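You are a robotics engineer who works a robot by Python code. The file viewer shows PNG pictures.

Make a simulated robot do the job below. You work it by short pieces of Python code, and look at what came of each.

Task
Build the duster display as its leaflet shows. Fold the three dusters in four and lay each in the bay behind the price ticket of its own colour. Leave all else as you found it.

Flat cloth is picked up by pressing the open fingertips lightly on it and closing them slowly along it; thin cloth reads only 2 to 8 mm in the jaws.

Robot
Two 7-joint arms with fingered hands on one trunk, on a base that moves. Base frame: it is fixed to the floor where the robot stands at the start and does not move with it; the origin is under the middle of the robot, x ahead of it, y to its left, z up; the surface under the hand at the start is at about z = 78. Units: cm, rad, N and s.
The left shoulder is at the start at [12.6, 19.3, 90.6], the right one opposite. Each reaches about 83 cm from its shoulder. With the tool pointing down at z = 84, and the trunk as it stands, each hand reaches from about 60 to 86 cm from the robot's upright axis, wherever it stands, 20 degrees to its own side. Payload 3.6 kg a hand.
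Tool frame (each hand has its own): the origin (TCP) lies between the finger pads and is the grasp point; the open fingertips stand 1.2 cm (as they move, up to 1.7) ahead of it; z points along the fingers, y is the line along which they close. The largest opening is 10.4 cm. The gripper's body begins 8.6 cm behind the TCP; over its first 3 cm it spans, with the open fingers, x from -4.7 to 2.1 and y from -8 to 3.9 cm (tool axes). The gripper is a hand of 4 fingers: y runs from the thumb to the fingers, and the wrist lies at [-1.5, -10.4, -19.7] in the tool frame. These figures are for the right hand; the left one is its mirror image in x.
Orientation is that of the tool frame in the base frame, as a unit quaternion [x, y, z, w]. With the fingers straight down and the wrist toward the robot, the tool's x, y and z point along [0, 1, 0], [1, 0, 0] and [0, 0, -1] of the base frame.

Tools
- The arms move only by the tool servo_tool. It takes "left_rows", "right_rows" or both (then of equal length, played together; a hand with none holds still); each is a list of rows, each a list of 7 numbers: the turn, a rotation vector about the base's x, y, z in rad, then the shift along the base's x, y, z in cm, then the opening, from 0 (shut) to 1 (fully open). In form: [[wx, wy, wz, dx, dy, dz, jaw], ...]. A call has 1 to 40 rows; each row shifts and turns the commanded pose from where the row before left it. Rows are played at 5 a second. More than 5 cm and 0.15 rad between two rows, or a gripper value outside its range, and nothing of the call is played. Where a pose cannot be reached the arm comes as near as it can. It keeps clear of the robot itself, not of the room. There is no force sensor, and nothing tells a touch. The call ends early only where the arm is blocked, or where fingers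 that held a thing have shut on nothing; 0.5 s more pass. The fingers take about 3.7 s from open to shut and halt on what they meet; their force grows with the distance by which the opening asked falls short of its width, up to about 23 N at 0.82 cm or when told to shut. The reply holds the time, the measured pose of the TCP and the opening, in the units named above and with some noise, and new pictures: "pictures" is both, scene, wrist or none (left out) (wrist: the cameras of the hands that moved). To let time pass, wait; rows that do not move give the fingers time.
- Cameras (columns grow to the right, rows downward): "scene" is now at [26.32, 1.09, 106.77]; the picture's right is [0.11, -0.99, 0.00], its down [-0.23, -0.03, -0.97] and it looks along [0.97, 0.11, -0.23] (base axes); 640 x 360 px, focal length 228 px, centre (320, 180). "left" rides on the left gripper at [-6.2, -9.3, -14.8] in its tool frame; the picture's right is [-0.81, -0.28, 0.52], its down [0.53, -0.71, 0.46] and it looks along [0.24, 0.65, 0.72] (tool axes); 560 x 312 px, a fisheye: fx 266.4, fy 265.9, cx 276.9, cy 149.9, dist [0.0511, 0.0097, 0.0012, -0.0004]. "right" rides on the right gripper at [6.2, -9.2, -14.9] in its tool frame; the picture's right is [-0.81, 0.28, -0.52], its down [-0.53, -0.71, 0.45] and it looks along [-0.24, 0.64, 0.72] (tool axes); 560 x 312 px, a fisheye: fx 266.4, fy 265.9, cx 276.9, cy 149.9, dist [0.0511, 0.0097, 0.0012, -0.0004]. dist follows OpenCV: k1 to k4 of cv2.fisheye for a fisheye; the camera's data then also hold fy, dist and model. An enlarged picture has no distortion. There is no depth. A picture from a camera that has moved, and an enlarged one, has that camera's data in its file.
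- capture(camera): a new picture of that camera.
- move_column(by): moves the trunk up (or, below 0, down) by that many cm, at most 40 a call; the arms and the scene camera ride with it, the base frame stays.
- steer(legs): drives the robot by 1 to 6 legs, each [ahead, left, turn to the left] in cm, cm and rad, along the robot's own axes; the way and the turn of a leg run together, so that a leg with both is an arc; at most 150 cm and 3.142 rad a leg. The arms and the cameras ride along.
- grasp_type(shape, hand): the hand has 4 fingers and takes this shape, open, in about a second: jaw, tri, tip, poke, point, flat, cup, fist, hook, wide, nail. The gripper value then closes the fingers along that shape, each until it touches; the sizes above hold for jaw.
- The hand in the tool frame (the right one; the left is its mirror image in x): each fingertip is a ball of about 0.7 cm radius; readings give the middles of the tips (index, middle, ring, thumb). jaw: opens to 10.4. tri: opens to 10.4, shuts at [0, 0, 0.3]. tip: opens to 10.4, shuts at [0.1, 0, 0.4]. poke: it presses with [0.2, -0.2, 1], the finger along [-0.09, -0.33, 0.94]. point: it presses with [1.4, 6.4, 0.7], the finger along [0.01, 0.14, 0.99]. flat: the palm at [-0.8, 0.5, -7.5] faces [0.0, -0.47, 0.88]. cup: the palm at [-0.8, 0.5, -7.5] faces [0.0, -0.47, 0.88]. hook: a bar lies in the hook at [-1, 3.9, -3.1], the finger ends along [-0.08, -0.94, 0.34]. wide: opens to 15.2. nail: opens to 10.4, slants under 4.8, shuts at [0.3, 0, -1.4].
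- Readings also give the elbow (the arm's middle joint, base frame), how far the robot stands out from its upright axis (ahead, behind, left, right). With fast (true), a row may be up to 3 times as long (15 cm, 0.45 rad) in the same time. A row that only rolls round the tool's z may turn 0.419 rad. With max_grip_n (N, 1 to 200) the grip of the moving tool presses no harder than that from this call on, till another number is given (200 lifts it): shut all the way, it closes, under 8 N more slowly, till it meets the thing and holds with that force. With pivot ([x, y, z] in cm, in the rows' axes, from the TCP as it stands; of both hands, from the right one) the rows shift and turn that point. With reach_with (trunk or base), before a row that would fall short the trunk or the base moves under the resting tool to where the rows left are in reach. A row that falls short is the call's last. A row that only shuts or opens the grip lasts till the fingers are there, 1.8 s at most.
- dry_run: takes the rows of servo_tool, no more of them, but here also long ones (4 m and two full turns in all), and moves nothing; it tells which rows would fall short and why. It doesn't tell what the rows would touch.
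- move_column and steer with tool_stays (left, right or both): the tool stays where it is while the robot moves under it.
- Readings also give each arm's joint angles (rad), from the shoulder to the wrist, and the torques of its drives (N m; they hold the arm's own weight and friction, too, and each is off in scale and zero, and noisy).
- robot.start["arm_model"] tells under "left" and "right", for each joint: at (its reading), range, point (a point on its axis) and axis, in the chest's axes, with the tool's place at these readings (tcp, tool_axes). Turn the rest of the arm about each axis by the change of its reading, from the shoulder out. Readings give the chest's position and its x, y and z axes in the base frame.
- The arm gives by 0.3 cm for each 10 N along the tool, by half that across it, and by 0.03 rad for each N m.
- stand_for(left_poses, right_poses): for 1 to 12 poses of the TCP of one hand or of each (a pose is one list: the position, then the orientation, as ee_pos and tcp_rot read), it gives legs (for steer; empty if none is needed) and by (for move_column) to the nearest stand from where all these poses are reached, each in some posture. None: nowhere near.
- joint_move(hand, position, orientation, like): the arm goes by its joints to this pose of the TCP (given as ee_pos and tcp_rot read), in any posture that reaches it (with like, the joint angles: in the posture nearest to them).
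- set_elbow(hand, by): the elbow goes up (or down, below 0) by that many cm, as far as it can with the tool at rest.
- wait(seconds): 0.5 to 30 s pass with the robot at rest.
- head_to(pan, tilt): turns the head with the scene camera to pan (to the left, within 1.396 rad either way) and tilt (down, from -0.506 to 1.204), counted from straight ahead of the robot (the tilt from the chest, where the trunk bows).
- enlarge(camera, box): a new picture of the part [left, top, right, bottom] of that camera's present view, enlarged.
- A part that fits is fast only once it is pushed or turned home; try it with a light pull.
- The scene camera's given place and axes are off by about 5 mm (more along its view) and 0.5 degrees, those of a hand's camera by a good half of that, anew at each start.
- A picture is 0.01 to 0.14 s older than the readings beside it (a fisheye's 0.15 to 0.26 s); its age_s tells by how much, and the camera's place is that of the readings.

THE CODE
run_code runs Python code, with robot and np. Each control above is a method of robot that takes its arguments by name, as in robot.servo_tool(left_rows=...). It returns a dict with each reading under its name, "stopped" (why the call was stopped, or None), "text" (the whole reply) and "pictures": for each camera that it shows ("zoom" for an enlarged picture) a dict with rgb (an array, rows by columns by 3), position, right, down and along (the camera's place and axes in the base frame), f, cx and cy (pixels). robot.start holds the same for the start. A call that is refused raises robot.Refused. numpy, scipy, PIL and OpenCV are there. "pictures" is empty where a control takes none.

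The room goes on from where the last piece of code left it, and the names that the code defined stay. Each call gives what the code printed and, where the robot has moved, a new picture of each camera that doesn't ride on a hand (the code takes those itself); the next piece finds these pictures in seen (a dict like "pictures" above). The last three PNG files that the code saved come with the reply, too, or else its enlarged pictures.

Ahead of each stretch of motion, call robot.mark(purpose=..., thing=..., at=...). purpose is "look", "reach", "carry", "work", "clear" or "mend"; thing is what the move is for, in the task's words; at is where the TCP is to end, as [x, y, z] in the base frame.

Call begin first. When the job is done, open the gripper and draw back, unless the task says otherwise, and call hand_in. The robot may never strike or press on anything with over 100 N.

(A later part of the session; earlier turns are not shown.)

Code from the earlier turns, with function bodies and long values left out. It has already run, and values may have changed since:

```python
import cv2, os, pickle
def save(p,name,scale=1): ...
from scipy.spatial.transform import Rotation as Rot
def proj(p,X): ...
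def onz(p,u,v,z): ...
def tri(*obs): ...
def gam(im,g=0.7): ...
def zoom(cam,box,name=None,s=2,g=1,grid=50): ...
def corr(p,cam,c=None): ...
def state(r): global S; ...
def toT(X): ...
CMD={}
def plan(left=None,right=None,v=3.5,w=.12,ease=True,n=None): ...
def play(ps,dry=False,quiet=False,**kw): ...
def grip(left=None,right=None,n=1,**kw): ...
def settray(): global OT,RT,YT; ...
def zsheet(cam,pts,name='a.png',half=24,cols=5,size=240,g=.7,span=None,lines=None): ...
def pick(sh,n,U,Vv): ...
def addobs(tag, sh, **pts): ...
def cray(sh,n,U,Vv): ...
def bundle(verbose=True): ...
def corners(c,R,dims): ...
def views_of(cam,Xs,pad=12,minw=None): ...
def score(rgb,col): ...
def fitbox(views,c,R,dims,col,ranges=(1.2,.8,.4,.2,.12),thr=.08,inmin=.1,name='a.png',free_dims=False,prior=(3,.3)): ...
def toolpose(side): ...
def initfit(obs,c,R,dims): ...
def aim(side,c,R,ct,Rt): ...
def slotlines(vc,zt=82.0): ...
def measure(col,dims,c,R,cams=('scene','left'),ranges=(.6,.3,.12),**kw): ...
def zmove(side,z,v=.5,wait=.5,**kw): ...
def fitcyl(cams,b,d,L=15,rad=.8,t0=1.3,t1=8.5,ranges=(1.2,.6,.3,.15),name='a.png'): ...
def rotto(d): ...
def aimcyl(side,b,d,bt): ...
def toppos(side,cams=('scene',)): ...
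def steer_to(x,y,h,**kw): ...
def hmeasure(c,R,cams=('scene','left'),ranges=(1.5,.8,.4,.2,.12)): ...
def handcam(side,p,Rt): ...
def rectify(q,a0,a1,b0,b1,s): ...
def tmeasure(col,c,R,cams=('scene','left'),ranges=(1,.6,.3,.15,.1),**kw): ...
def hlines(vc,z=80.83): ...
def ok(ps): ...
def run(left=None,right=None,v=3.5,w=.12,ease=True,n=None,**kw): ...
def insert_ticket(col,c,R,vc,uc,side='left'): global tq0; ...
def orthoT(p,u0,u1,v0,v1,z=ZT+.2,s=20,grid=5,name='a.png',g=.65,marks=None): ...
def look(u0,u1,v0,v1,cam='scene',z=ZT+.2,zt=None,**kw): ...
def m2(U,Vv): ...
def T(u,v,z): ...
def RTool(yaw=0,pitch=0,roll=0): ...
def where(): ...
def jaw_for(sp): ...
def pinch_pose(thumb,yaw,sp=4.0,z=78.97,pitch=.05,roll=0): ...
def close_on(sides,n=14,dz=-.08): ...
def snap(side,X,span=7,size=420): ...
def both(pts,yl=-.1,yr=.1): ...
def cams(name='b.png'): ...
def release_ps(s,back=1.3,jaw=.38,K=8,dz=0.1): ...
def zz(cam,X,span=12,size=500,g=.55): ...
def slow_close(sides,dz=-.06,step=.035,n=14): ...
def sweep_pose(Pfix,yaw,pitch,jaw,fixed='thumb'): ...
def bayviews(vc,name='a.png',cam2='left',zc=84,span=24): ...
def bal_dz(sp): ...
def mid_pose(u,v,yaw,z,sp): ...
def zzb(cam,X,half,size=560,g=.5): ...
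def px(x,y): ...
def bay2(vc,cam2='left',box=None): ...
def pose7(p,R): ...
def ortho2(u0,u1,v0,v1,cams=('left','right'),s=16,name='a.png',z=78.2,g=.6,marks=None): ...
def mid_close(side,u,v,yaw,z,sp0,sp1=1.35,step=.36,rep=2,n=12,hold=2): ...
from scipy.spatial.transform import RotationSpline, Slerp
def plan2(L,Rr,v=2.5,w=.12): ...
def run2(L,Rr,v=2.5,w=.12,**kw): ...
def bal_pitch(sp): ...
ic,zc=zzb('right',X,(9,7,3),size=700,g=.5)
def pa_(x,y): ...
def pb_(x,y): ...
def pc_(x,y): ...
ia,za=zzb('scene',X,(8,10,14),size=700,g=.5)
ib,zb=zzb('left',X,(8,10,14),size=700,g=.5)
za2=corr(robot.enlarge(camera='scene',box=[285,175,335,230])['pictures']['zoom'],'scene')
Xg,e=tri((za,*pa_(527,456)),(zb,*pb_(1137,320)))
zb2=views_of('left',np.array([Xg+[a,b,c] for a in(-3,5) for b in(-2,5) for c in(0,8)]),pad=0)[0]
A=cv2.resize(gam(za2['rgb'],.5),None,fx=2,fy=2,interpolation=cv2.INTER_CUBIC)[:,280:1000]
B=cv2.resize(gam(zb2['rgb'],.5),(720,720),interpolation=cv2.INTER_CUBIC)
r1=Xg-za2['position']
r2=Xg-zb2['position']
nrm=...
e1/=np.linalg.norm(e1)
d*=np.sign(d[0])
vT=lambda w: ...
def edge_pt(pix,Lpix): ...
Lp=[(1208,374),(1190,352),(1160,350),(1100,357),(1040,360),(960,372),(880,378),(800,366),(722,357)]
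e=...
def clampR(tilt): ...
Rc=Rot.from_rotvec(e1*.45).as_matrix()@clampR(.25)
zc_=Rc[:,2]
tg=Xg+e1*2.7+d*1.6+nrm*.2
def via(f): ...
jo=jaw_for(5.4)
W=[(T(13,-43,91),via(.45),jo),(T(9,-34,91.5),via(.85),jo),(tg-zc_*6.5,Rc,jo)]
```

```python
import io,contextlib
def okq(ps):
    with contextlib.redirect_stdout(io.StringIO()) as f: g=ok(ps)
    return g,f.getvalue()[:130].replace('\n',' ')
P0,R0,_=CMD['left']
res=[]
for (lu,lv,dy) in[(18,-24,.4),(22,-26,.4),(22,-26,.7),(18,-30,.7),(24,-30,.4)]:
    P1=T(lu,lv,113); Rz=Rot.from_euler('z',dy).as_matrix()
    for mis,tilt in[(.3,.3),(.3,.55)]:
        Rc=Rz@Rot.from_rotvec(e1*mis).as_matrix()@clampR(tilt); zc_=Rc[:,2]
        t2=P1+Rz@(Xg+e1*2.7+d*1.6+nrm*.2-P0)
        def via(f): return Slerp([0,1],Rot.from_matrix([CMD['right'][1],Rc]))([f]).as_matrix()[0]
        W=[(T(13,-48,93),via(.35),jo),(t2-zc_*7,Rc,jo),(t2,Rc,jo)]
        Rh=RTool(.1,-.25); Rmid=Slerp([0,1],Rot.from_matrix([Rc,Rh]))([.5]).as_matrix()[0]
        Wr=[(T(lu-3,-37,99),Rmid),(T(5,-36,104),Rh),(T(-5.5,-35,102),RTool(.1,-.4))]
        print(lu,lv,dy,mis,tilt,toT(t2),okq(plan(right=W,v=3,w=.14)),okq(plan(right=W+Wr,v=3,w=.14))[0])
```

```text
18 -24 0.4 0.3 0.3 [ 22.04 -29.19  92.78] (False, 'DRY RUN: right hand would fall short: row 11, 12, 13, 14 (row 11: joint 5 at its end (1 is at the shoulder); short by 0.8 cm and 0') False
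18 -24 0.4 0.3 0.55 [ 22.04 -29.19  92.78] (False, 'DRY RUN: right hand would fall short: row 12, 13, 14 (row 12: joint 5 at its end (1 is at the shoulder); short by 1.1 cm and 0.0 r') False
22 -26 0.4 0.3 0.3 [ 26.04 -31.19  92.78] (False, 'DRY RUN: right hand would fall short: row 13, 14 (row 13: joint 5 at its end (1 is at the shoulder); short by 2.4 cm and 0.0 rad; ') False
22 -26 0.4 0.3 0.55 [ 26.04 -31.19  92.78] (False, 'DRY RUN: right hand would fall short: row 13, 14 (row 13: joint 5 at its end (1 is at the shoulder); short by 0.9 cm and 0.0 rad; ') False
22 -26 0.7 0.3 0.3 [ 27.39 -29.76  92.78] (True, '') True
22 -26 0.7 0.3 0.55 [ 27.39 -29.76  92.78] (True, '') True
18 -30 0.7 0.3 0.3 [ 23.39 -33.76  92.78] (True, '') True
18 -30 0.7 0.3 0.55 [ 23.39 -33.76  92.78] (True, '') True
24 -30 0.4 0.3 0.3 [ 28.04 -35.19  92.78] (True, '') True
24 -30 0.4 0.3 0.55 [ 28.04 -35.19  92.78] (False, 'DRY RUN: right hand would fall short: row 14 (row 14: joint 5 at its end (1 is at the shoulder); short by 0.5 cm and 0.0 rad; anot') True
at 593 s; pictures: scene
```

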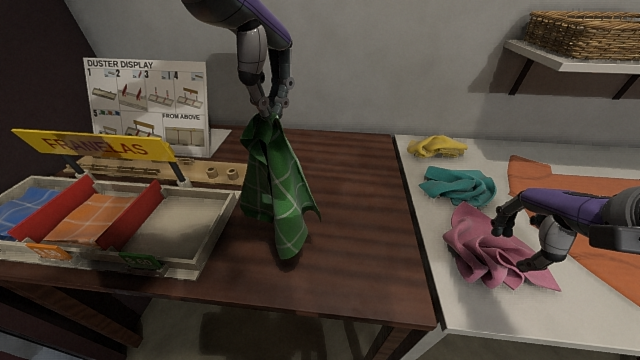

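```python
lu,lv,dy=19,-27,.75
P1=T(lu,lv,113); Rz=Rot.from_euler('z',dy).as_matrix()
Rc=Rz@Rot.from_rotvec(e1*.3).as_matrix()@clampR(.3); zc_=Rc[:,2]
t2=P1+Rz@(Xg+e1*2.7+d*1.6+nrm*.2-P0)
def via(f): return Slerp([0,1],Rot.from_matrix([CMD['right'][1],Rc]))([f]).as_matrix()[0]
W=[(T(13,-49,94),via(.35),jo),(t2-zc_*8,Rc,jo)]
WL=[(T(13,-20,113),Rot.from_euler('z',dy*.3).as_matrix()@R0),(P1,Rz@R0)]
print(toT(t2),okq(plan(right=W+[(t2,Rc,jo)],left=WL,v=3,w=.14)))
robot.mark(purpose='reach',thing='green duster (second corner)',at=t2.tolist())
r=run2(WL,W,v=2.2,w=.1,max_grip_n=10)
state(robot.wait(seconds=1))
ia,za=zzb('scene',t2,(5,5,6),size=520,g=.5); ib,zb=zzb('left',t2,(5,5,6),size=520,g=.5); ic,zc=zzb('right',t2,(4,4,5),size=520,g=.5)
save(np.hstack([ia,ib,ic]),'a.png')
```

```text
[ 24.57 -30.49  92.78] (True, '')
apart [20.1 40.7 20.1]
left t 596.2 pos [63.55, -25.71, 112.95] err [ 0.06 -0.   -0.05] [ 0.001  0.003 -0.   ] w 0.67 elbow [42.7, -0.7, 129.0] q [ 2.67  0.25 -1.71  1.39  1.56 -1.61  1.43]
right t 596.2 pos [66.42, -36.45, 96.23] err [ 0.01  0.02 -0.04] [0.004 0.001 0.006] w 4.06 elbow [27.5, -68.3, 105.2] q [ 1.65  1.02 -1.34  1.85 -2.51  0.22 -1.29]
at 599 s; pictures: scene, a.png
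```

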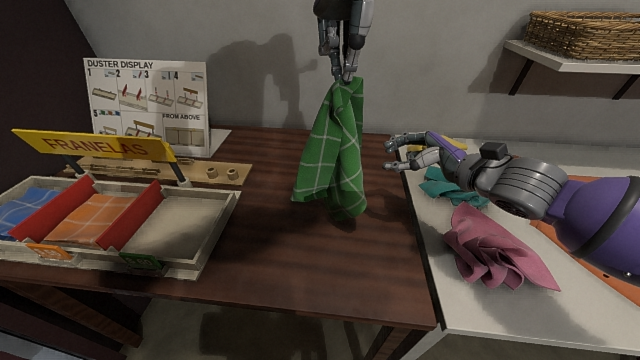

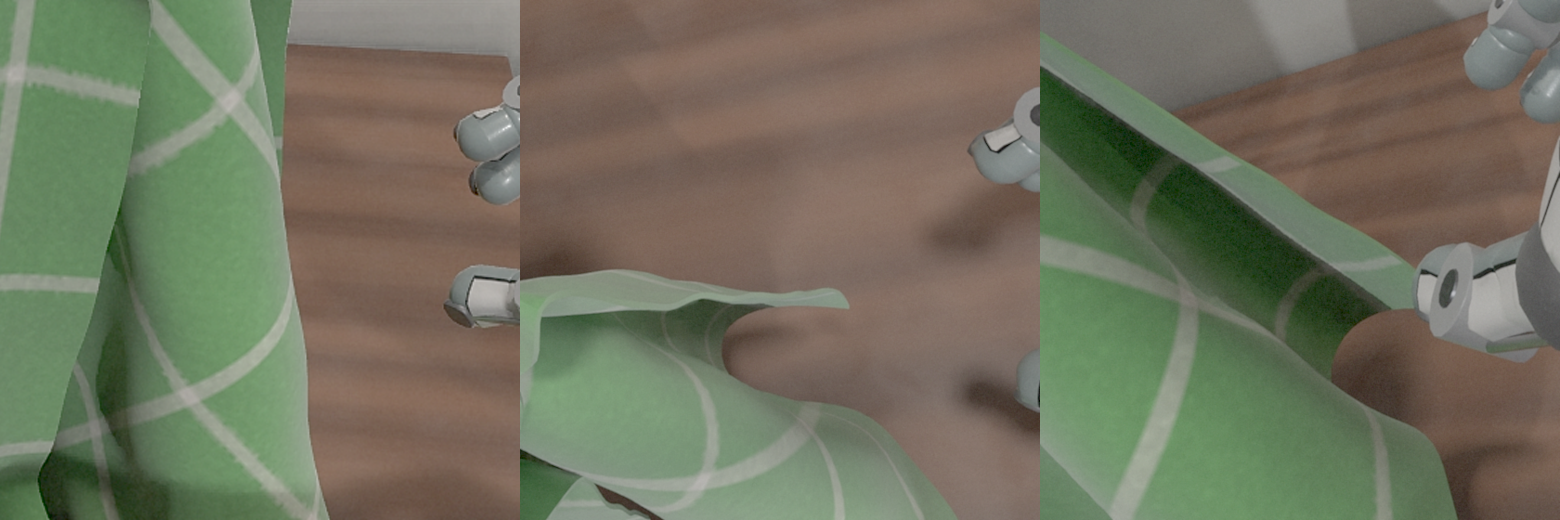

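```python
tipP=P1+Rz@(Xg-P0); k=520/560
print('pred tip in left',proj(zb,tipP)*k+[520,0],' target',proj(zb,t2)*k+[520,0])
Lp=[(848,307),(830,304),(790,304),(760,303),(720,298),(690,300),(650,310),(600,312),(545,315)]
def epi(pr,Lp):
    best=None
    for i in range(len(Lp)-1):
        for t in np.linspace(0,1,30):
            q=np.array(Lp[i])*(1-t)+np.array(Lp[i+1])*t
            X,e=tri((zc,(pr[0]-1040)/k,pr[1]/k),(zb,(q[0]-520)/k,q[1]/k))
            if best is None or e[0]<best[1]: best=(X,e[0],q)
    return best
for n,pr in[('2.95 far end',(1395,262)),('edge a',(1380,245)),('8.8 line',(1235,160)),('dark border 2.95',(1335,270)),('dark 8.8',(1195,168))]:
    X,e,q=epi(pr,Lp); print(n,toT(X),e,q.round(),'in tool at target',(Rc.T@(X-t2)).round(1))
print('tip pred',toT(tipP),(Rc.T@(tipP-t2)).round(1))
for zz_ in(89.5,90.3,91): X=onz(zb,(848-520)/k,307/k,zz_); print(toT(X),(Rc.T@(X-t2)).round(1),proj(zc,X)*k+[1040,0])
```

```text
pred tip in left [858.175794   309.13873519]  target [781.15186813 281.07805981]
2.95 far end [ 23.53 -32.32  92.91] 0.15 [848. 307.] in tool at target [-0.7 -0.7 -1.9]
edge a [ 23.33 -32.42  93.8 ] 0.2 [848. 307.] in tool at target [ 0.1 -0.7 -2.4]
8.8 line [ 22.04 -32.09  98.71] 0.0 [820. 304.] in tool at target [ 4.7 -1.3 -4.5]
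dark border 2.95 [ 23.95 -30.    92.74] 0.0 [769. 303.] in tool at target [ 0.2 -0.7  0.3]
dark 8.8 [ 22.52 -30.23  98.48] 0.0 [745. 301.] in tool at target [ 5.3 -1.2 -2.7]
tip pred [ 23.98 -32.29  90.27] [-3.  -0.7 -0.6]
[ 24.31 -31.95  89.5 ] [-3.6 -0.5  0.1] [1447.18312266  319.19491878]
[ 24.1  -32.01  90.3 ] [-2.9 -0.6 -0.4] [1434.17503554  308.63417431]
[ 23.91 -32.07  91.  ] [-2.3 -0.7 -0.7] [1422.3053374   298.99764222]
at 599 s; pictures: none, as the robot has not moved
```

```python
t3=t2+Rc@np.array([-.2,-.3,-.3])
r=run(right=[(t3-zc_*3.5,Rc,jaw_for(4.6)),(t3,Rc,jaw_for(4.2))],v=1.5,quiet=True)
t4=t3+Rc@np.array([0,-.3,0])
r=play({'right':[(t3+(t4-t3)*k_/5,Rc,jaw_for(4.2)*(1-k_/5)) for k_ in range(1,6)]+[(t4,Rc,0)]*2},max_grip_n=10)
print(S['right_fingertips'])
save(np.hstack([zzb(c,t4,(4,4,5),size=520,g=.5)[0] for c in('scene','left','right')]),'a.png')
```

```text
right t 605.6 pos [68.13, -29.9, 92.7] err [ 0.04 -0.04  0.06] [0.003 0.003 0.006] w 0.0 elbow [30.2, -63.3, 98.2] q [ 1.4   0.77 -1.08  1.77 -2.6   0.36 -1.41]
[[1.01, 0.52, 0.48], [-0.78, 0.54, 0.5], [-2.45, -0.55, -6.43], [0.02, -0.7, 0.39]]
at 609 s; pictures: scene, a.png
```

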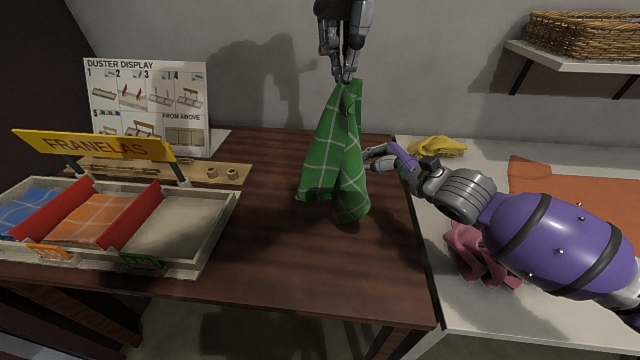

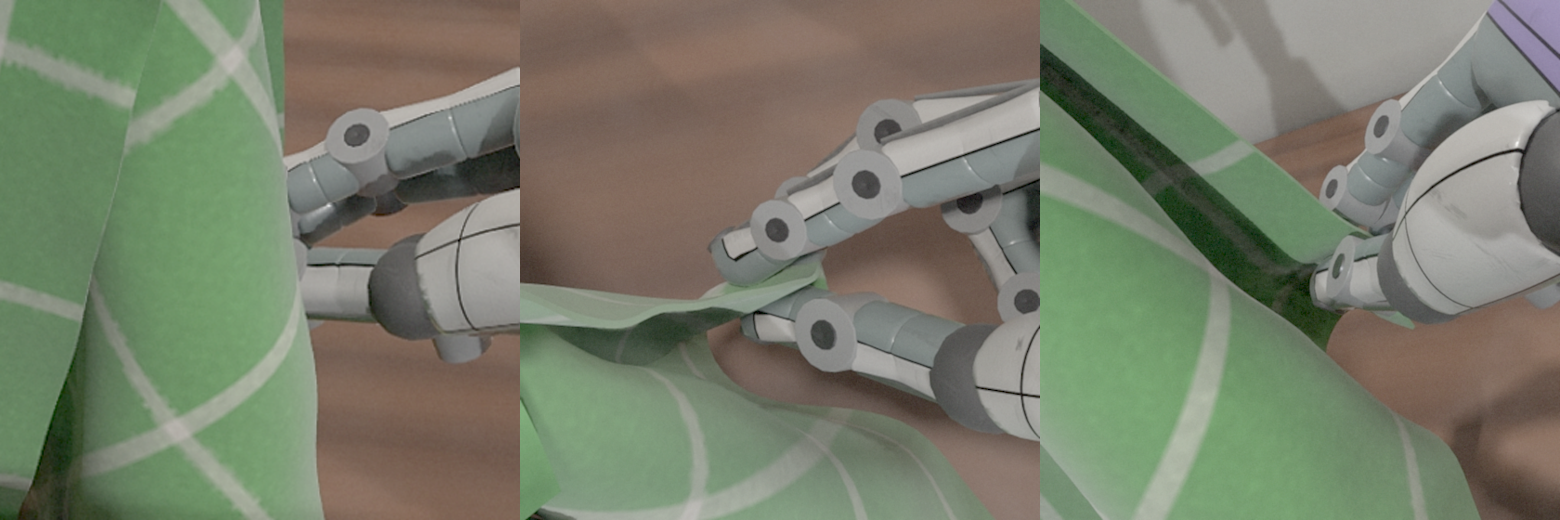

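```python
robot.mark(purpose='work',thing='green duster (spread between the hands)',at=(t4-zc_*3.5).tolist())
r=run(right=[(t4-zc_*3.5+[0,0,.3],Rc,0)],v=1.0,max_grip_n=14)
print(S['right_fingertips'])
state(robot.wait(seconds=.5)); print(S['right_gripper_width'],S['right_fingertips'])
X=np.array(S['right_ee_pos'])
save(np.hstack([zzb(c,X,(4,4,5),size=520,g=.5)[0] for c in('scene','left','right')]),'a.png')
```

```text
right t 610.3 pos [67.09, -32.86, 94.48] err [ 0.02 -0.02  0.01] [0.004 0.004 0.004] w 0.0 elbow [28.7, -65.7, 100.4] q [ 1.44  0.88 -1.1   1.83 -2.51  0.34 -1.43]
[[0.81, 0.16, 0.4], [-1.09, 0.36, 0.5], [-2.45, -0.33, -6.65], [-0.18, -0.67, 0.41]]
0.0 [[0.81, 0.16, 0.4], [-1.09, 0.36, 0.5], [-2.45, -0.33, -6.65], [-0.18, -0.67, 0.41]]
at 612 s; pictures: scene, a.png
```

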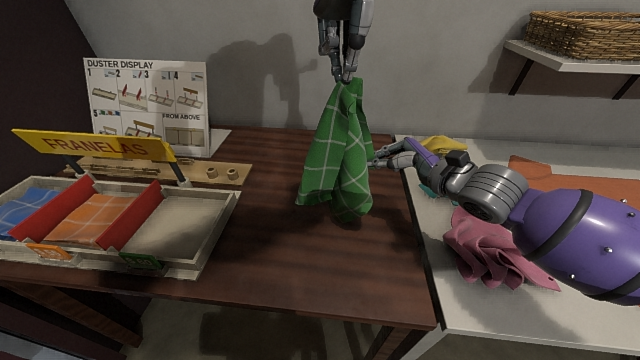

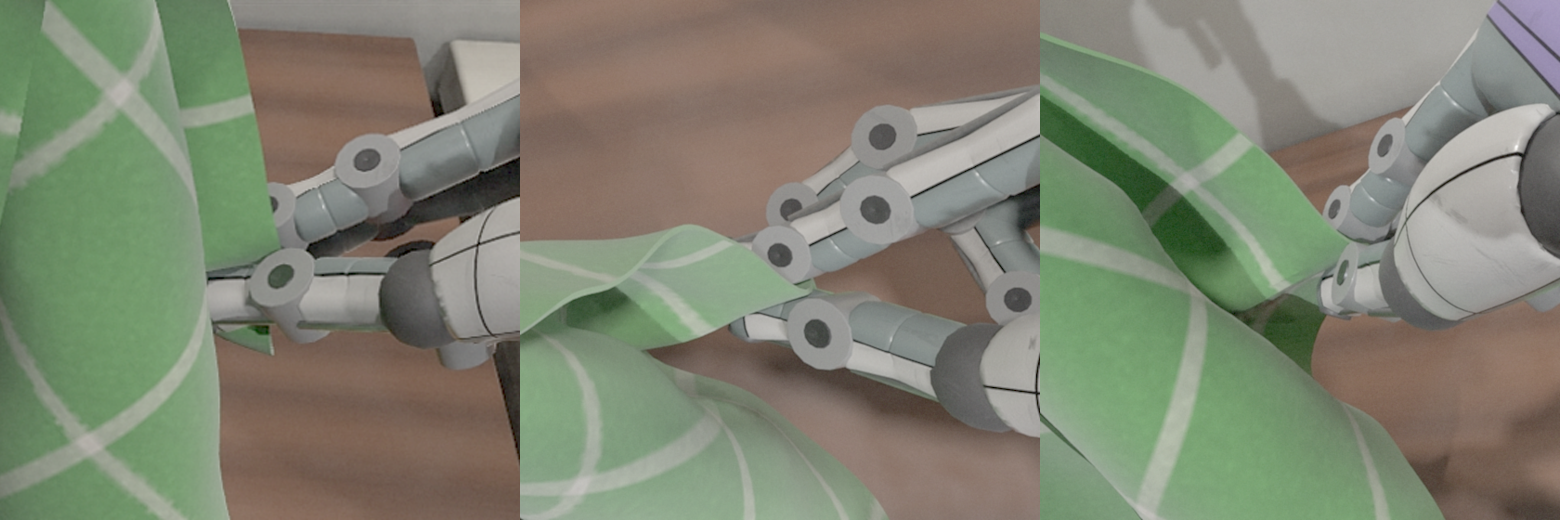

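```python
robot.mark(purpose='work',thing='green duster (hang it by two corners)',at=T(-6,-22,103).tolist())
Rh=RTool(.15,-.25); Rmid=Slerp([0,1],Rot.from_matrix([Rc,Rh]))([.5]).as_matrix()[0]
L=[(T(15,-20.5,111),RTool(.15,-.12)),(T(4,-14,107.5),RTool(-.1,-.28)),(T(-4,-11.8,106),RTool(-.2,-.4)),(T(-5.5,-11.5,101),RTool(-.2,-.42))]
Rr=[(T(18,-37.5,100.5),Rmid),(T(5,-35,108),Rh),(T(-4,-32.9,107.5),RTool(.1,-.4)),(T(-5.5,-32.7,102.8),RTool(.1,-.42))]
r=run2(L,Rr,v=2.3,w=.11,max_grip_n=14)
state(robot.wait(seconds=.7))
cams()
p=robot.capture(camera='scene')['pictures']['scene']
z=zoom('scene',[190,190,470,350],'a.png',s=2,g=.45,grid=1000)
```

```text
apart [19.7 21.3 21.3]
left t 616.4 pos [40.4, -8.31, 101.03] err [-0.01 -0.14  0.03] [-0.007  0.006 -0.003] w 0.39 elbow [33.3, 21.7, 119.8] q [ 2.53  1.1  -1.58  2.45  1.77 -1.56  1.15]
right t 616.4 pos [38.56, -29.11, 102.88] err [-0.04  0.18  0.08] [-0.003  0.002 -0.003] w 0.0 elbow [37.1, -59.3, 121.8] q [ 2.42  0.6  -1.4   2.31 -1.37  1.66 -1.51]
at 619 s; pictures: scene, b.png, a.png
```

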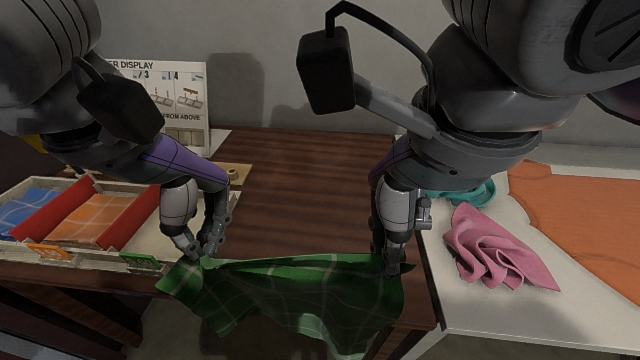

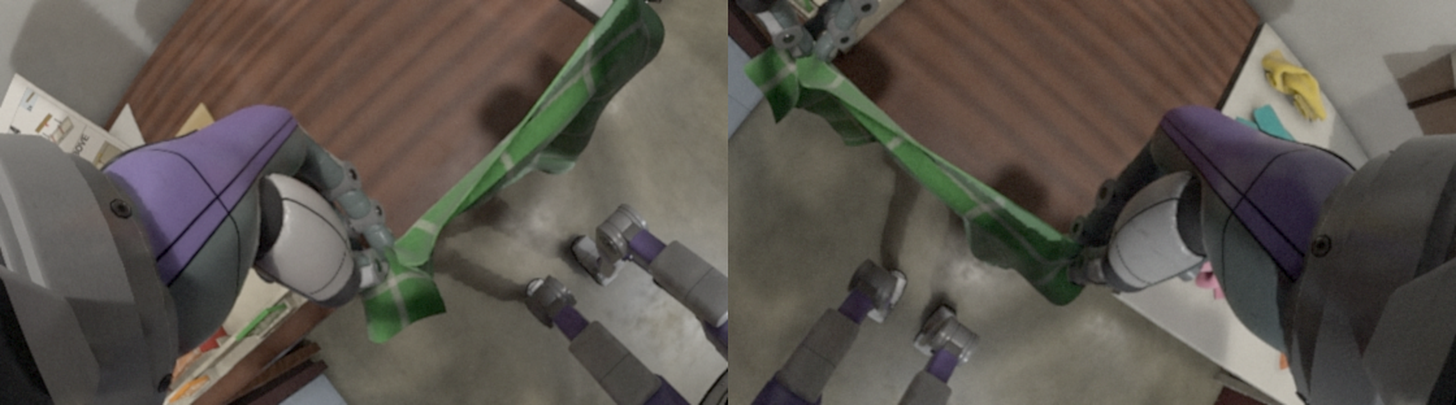

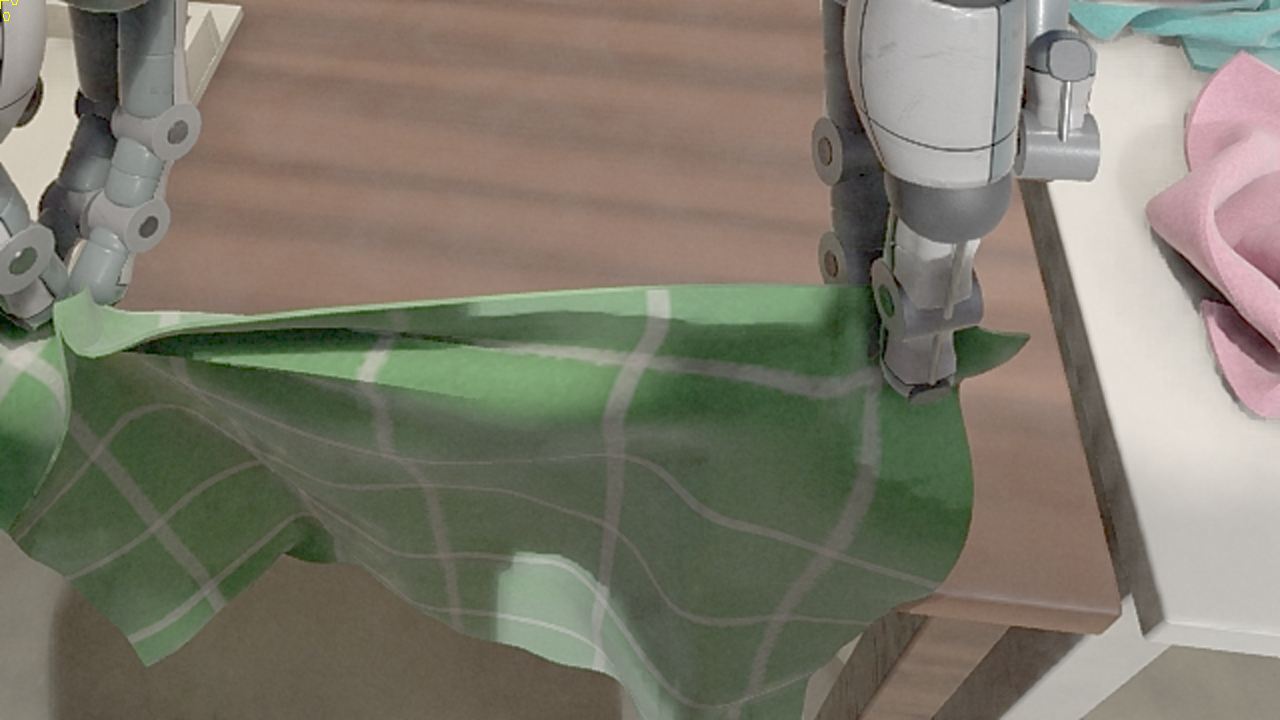

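```python
r=run2([(T(-5.5,-12.0,101),RTool(-.2,-.42))],[(T(-5.5,-32.2,102.8),RTool(.1,-.42))],v=1,max_grip_n=14)
state(robot.wait(seconds=.5))
X=np.array(S['left_ee_pos'])-[1,0,2]
save(np.hstack([zzb(c,X,(5,5,5),size=520,g=.45)[0] for c in('scene','left','right')]),'a.png')
z=zoom('scene',[140,230,330,360],'b.png',s=2,g=.4,grid=1000)
```

```text
apart [20.3 21.  20.3]
left t 620.3 pos [40.34, -8.66, 100.98] err [-0.03  0.   -0.02] [-0.001  0.005 -0.001] w 0.39 elbow [33.7, 21.4, 119.9] q [ 2.53  1.09 -1.58  2.45  1.77 -1.56  1.17]
right t 620.3 pos [38.63, -28.79, 102.79] err [-0.01  0.   -0.01] [-0.003  0.002 -0.003] w 0.0 elbow [37.3, -59.0, 121.8] q [ 2.42  0.59 -1.4   2.31 -1.38  1.66 -1.5 ]
at 621 s; pictures: scene, a.png, b.png
```

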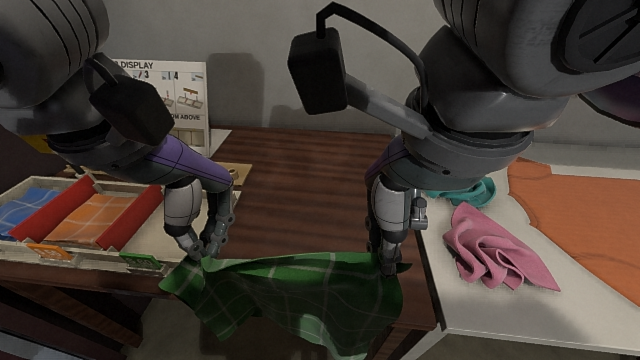

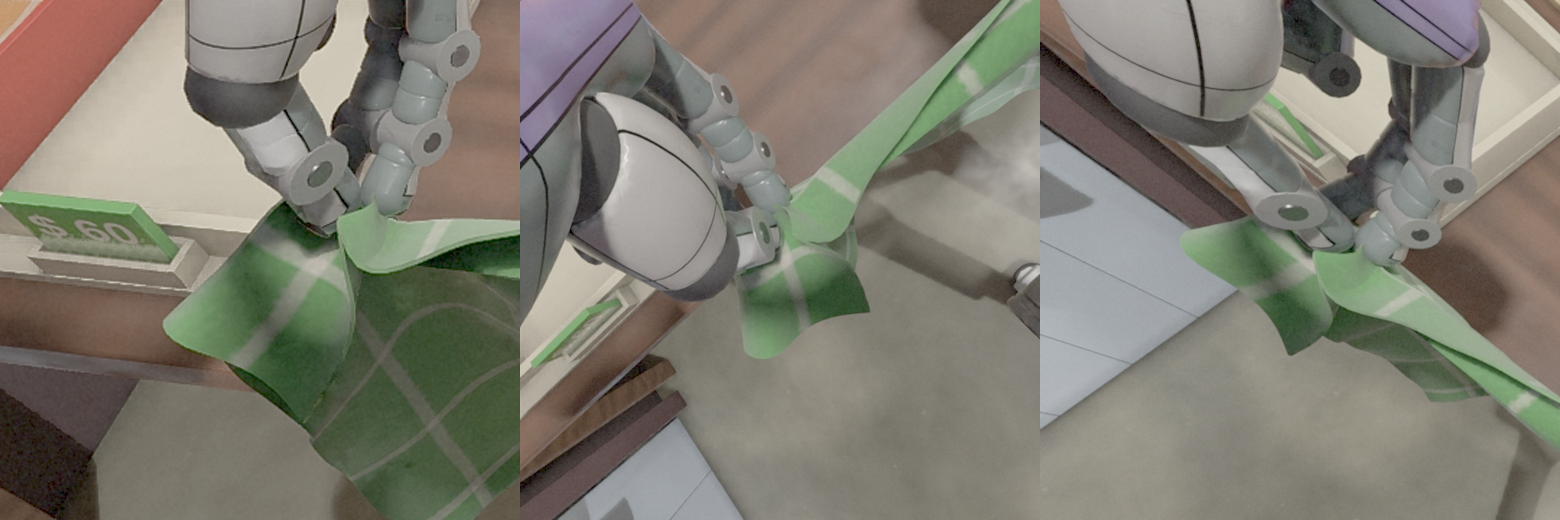

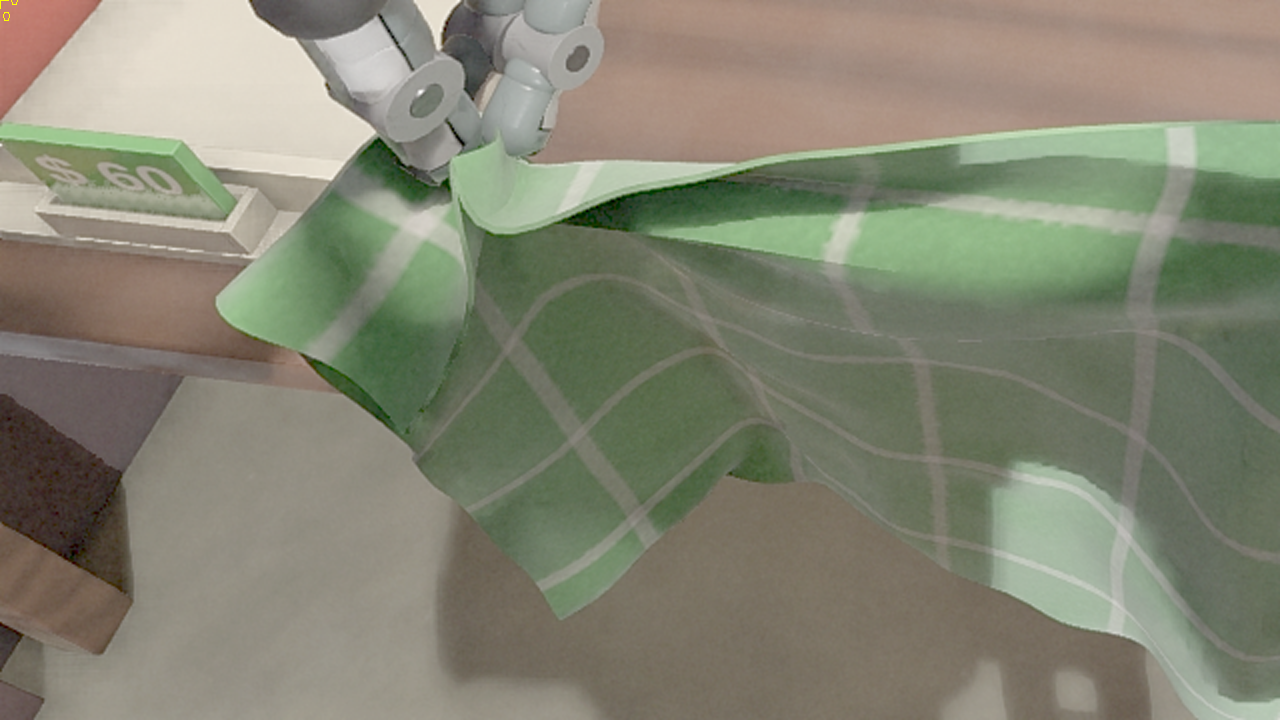

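```python
robot.mark(purpose='work',thing='green duster (spread it flat)',at=T(27,-22,84).tolist())
L=[(T(-4,-12.3,97),RTool(-.25,-.4)),(T(3,-12.6,93.5),RTool(-.25,-.28)),(T(13,-12.8,88.5),RTool(-.25,-.08)),(T(25.5,-13,84),RTool(-.25,.1))]
Rr=[(T(-4,-32.6,99),RTool(.1,-.4)),(T(4,-32.9,95),RTool(.1,-.28)),(T(14.7,-33.1,89.5),RTool(.1,-.08)),(T(27.5,-33.3,84),RTool(.1,.1))]
r=run2(L,Rr,v=2.3,max_grip_n=14)
state(robot.wait(seconds=.5)); where()
cams()
q=look(-6,34,-44,2,name='c.png',s=22,z=78.2)
```

```text
apart [20.3 20.4 20.4]
left t 625.5 pos [71.24, -12.33, 83.91] err [ 0.07 -0.01 -0.09] [-0.002  0.006 -0.003] w 0.39 elbow [41.79, 14.1, 110.5] q [ 2.04  0.77 -1.8   1.62  0.9  -0.75  0.95]
right t 625.5 pos [71.36, -32.67, 84.02] err [-0.06  0.04  0.02] [-0.001  0.004 -0.002] w 0.0 elbow [40.5, -55.6, 109.0] q [ 1.99  0.46 -1.72  1.49 -2.37  1.   -1.91]
left [ 25.55 -13.01  83.92] w 0.39 elbow [ -6.03  10.8  110.5 ]
right [ 27.41 -33.29  84.02] w 0.0 elbow [ -1.35 -58.75 109.  ]
at 626 s; pictures: scene, b.png, c.png
```

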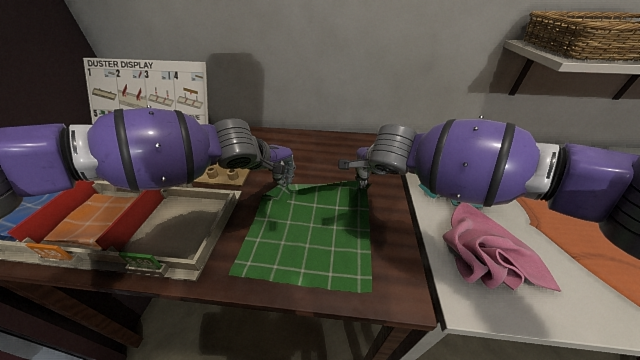

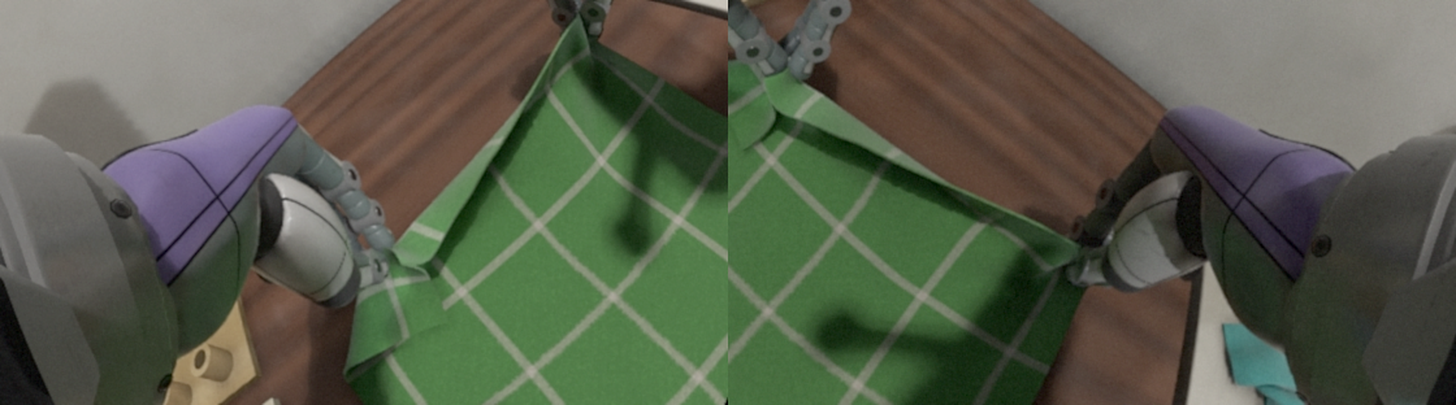

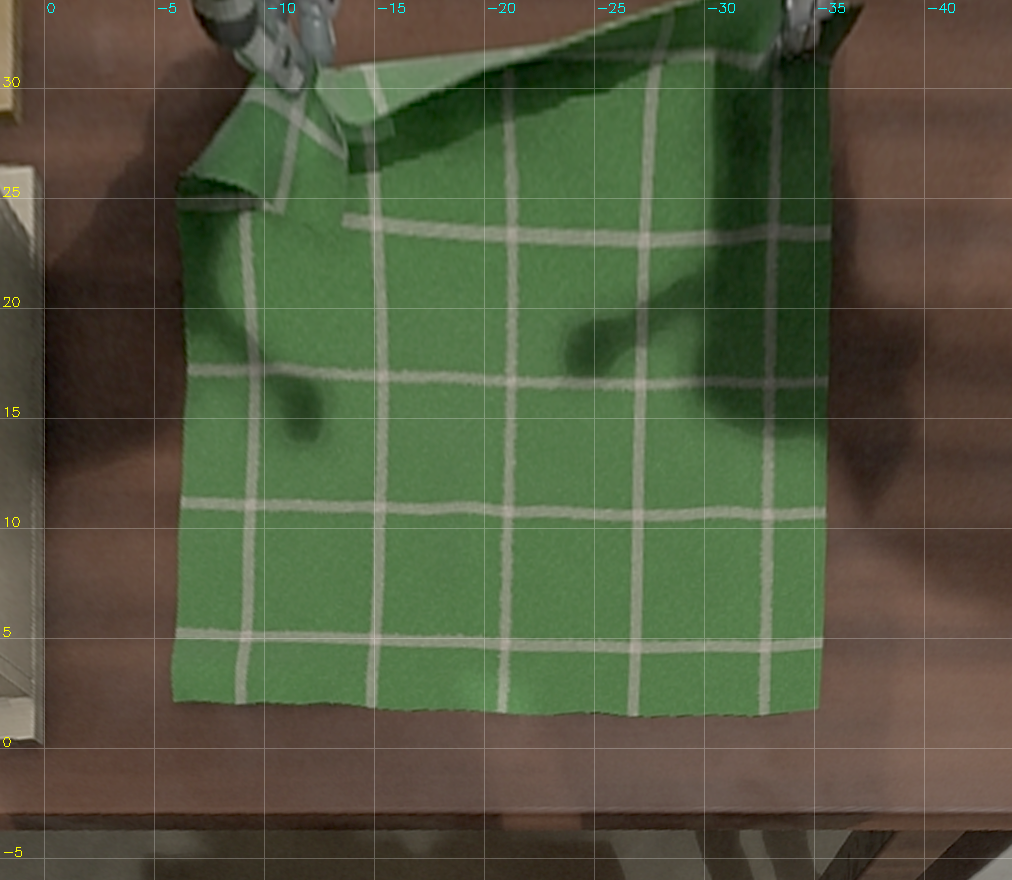

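```python
robot.mark(purpose='work',thing='green duster (first fold)',at=T(4.5,-22.8,81).tolist())
L=[(T(18,-12.9,86.3),RTool(-.45,-.05)),(T(10.5,-12.8,85),RTool(-.8,-.3)),(T(6.6,-12.7,82.6),RTool(-1.0,-.5))]
Rr=[(T(17.5,-33.1,87.8),RTool(.05,.12)),(T(8.7,-32.9,85.3),RTool(0,.2)),(T(3.9,-32.7,81.3),RTool(0,.28))]
r=run2(L,Rr,v=1.8,max_grip_n=14)
state(robot.wait(seconds=.5)); where()
cams()
q=look(-5,24,-42,0,name='c.png',s=24,z=78.4)
X=T(4,-9,80)
save(np.hstack([zzb(c,X,(5,5,3),size=520,g=.45)[0] for c in('scene','left','right')]),'a.png')
```

```text
apart [20.2 20.4 20.2]
left t 630.1 pos [52.33, -10.51, 82.55] err [-0.03 -0.11 -0.05] [0.001 0.003 0.003] w 0.39 elbow [41.6, 14.5, 113.8] q [ 2.19  0.78 -1.94  1.92  1.5  -1.12  0.14]
right t 630.1 pos [47.97, -29.97, 81.32] err [0.01 0.12 0.02] [0.006 0.004 0.001] w 0.0 elbow [41.3, -54.3, 110.8] q [ 2.1   0.4  -2.23  2.39 -2.86  1.69 -0.9 ]
left [  6.57 -12.82  82.54] w 0.39 elbow [ -6.26  11.19 113.8 ]
right [  3.9  -32.58  81.32] w 0.0 elbow [ -0.67 -57.39 110.8 ]
at 631 s; pictures: scene, b.png, c.png, a.png
```

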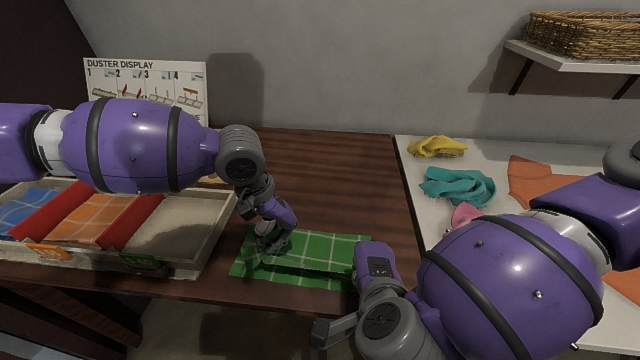

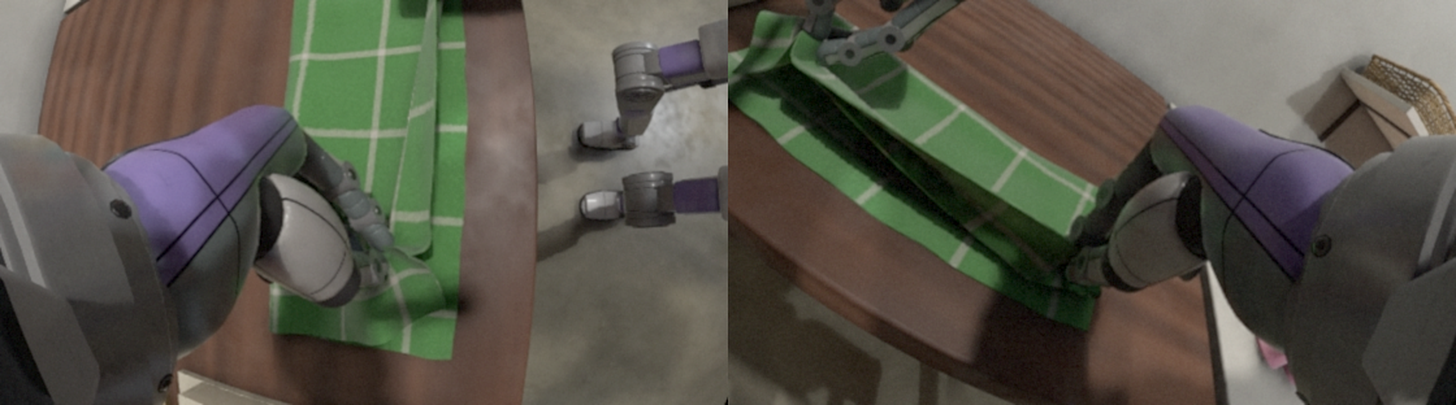

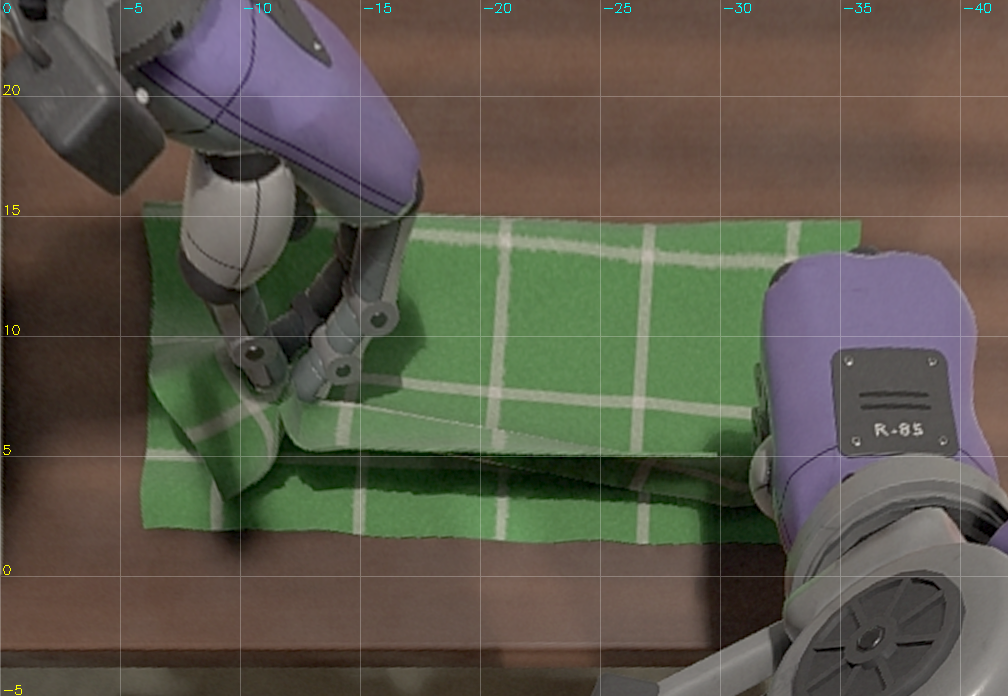

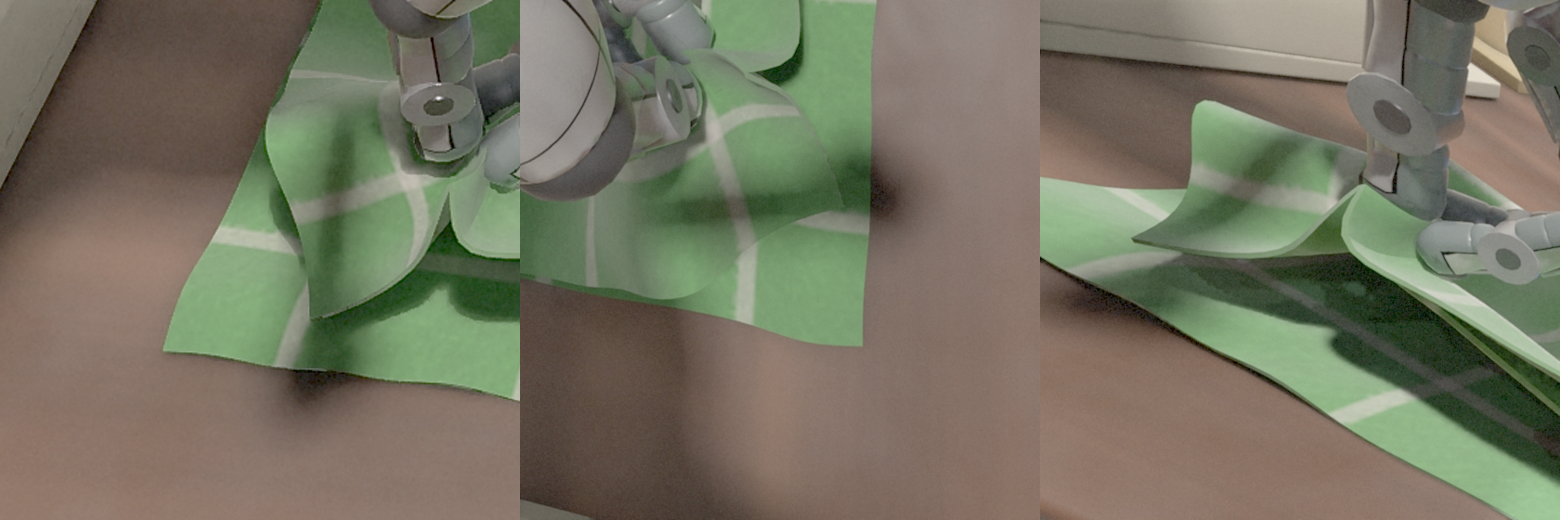

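```python
robot.mark(purpose='mend',thing='green duster (first fold again, lower)',at=T(6.5,-22.8,81).tolist())
L=[(T(13,-13.1,85.3),RTool(-.85,-.4)),(T(20.5,-13.2,83.3),RTool(-.7,-.3)),(T(14,-13.1,82.7),RTool(-.85,-.45)),(T(9.0,-13.1,81.6),RTool(-.95,-.5))]
Rr=[(T(12.5,-32.7,87.3),RTool(0,.15)),(T(22,-32.8,84.2),RTool(0,.1)),(T(12.8,-32.7,83),RTool(0,.15)),(T(5.6,-32.5,81.2),RTool(0,.2))]
r=run2(L,Rr,v=1.7,max_grip_n=14)
state(robot.wait(seconds=.5)); where()
cams()
q=look(-5,24,-42,0,name='c.png',s=24,z=78.4)
```

```text
apart [19.6 20.2 19.7]
left t 635.9 pos [54.74, -11.04, 81.54] err [ 0.02 -0.04 -0.06] [-0.001 -0.003 -0.001] w 0.39 elbow [42.4, 13.3, 113.2] q [ 2.16  0.74 -1.93  1.8   1.51 -1.1   0.13]
right t 635.9 pos [49.63, -29.99, 81.21] err [-0.04  0.05  0.01] [0.002 0.006 0.001] w 0.0 elbow [40.7, -55.7, 111.5] q [ 2.12  0.45 -2.17  2.32 -2.76  1.55 -1.  ]
left [  9.07 -13.13  81.57] w 0.39 elbow [ -5.36  10.06 113.2 ]
right [  5.55 -32.45  81.25] w 0.0 elbow [ -1.14 -58.83 111.6 ]
at 636 s; pictures: scene, b.png, c.png
```

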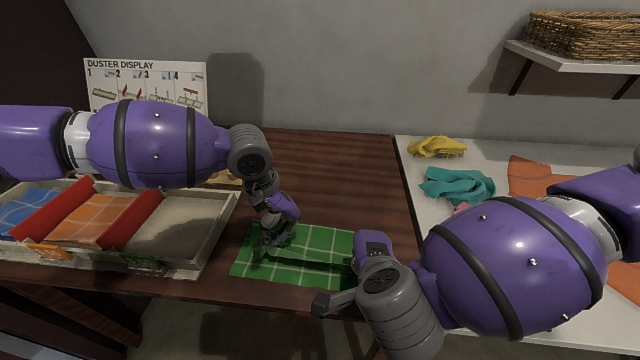

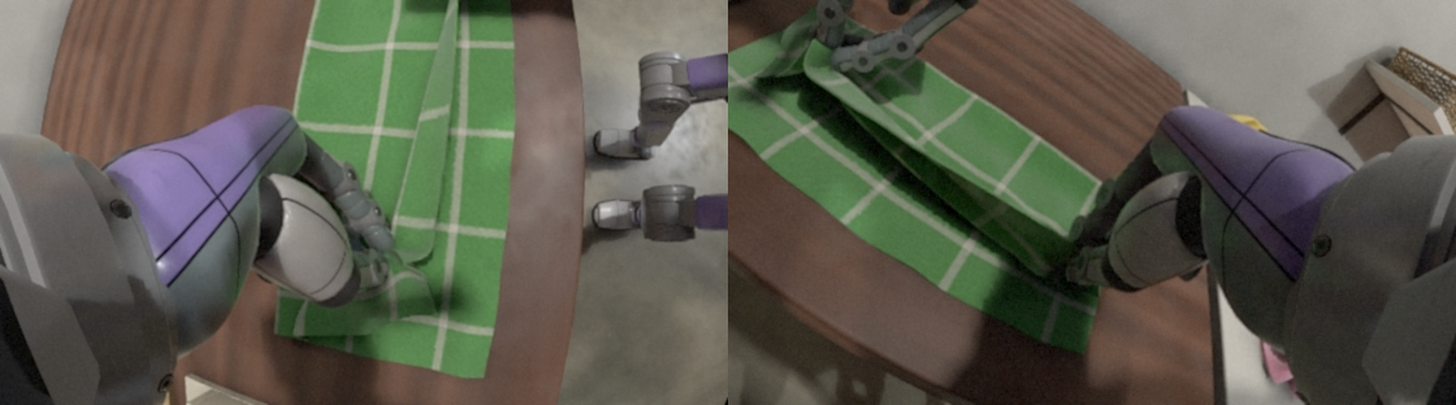

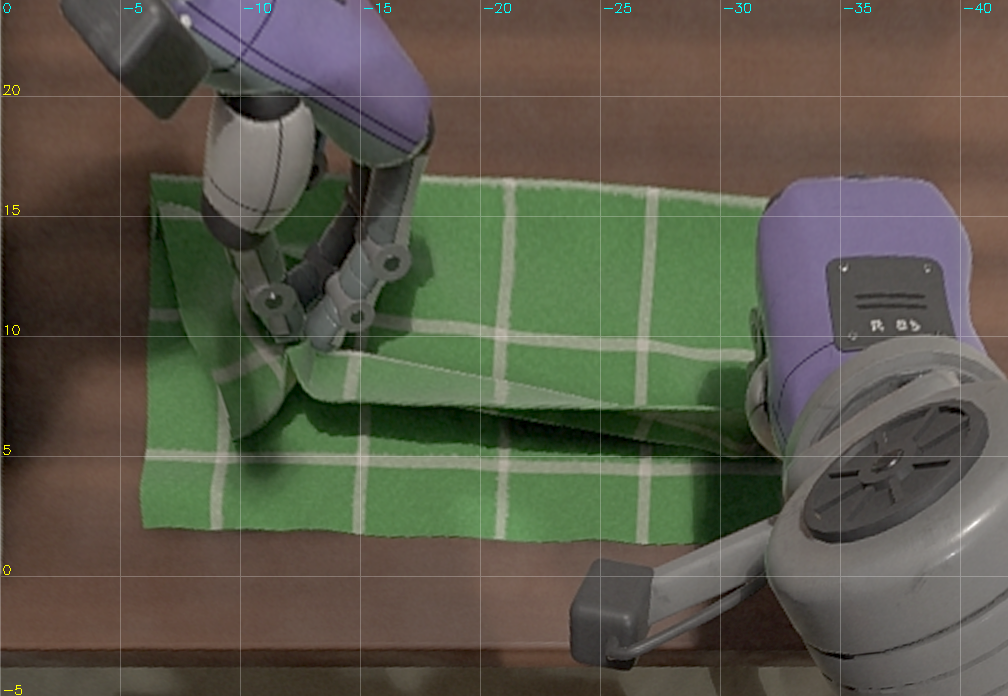

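```python
robot.mark(purpose='work',thing='green duster (first fold)',at=T(5,-22.8,80.3).tolist())
L=[(T(7.4,-12.9,81.2),RTool(-1.0,-.5)),(T(6.4,-12.7,80.4),RTool(-1.0,-.45))]
Rr=[(T(4.1,-32.4,80.9),RTool(0,.22)),(T(3.3,-32.3,80.2),RTool(0,.25))]
r=run2(L,Rr,v=.9,max_grip_n=14)
state(robot.wait(seconds=.5)); where()
cams()
q=look(-5,24,-42,0,name='c.png',s=24,z=78.4)
```

```text
apart [19.7 19.8 19.8]
left t 637.8 pos [52.19, -10.43, 80.4] err [ 0.02 -0.05 -0.  ] [-0.001  0.     0.002] w 0.39 elbow [41.0, 15.3, 112.8] q [ 2.15  0.81 -1.96  1.93  1.44 -1.03  0.14]
right t 637.8 pos [47.38, -29.56, 80.27] err [-0.02  0.08  0.07] [0.001 0.005 0.002] w 0.0 elbow [41.2, -54.3, 109.6] q [ 2.05  0.4  -2.21  2.37 -2.86  1.68 -0.93]
left [  6.44 -12.73  80.39] w 0.39 elbow [ -6.92  11.93 112.8 ]
right [  3.29 -32.22  80.26] w 0.0 elbow [ -0.76 -57.4  109.6 ]
at 638 s; pictures: scene, b.png, c.png
```

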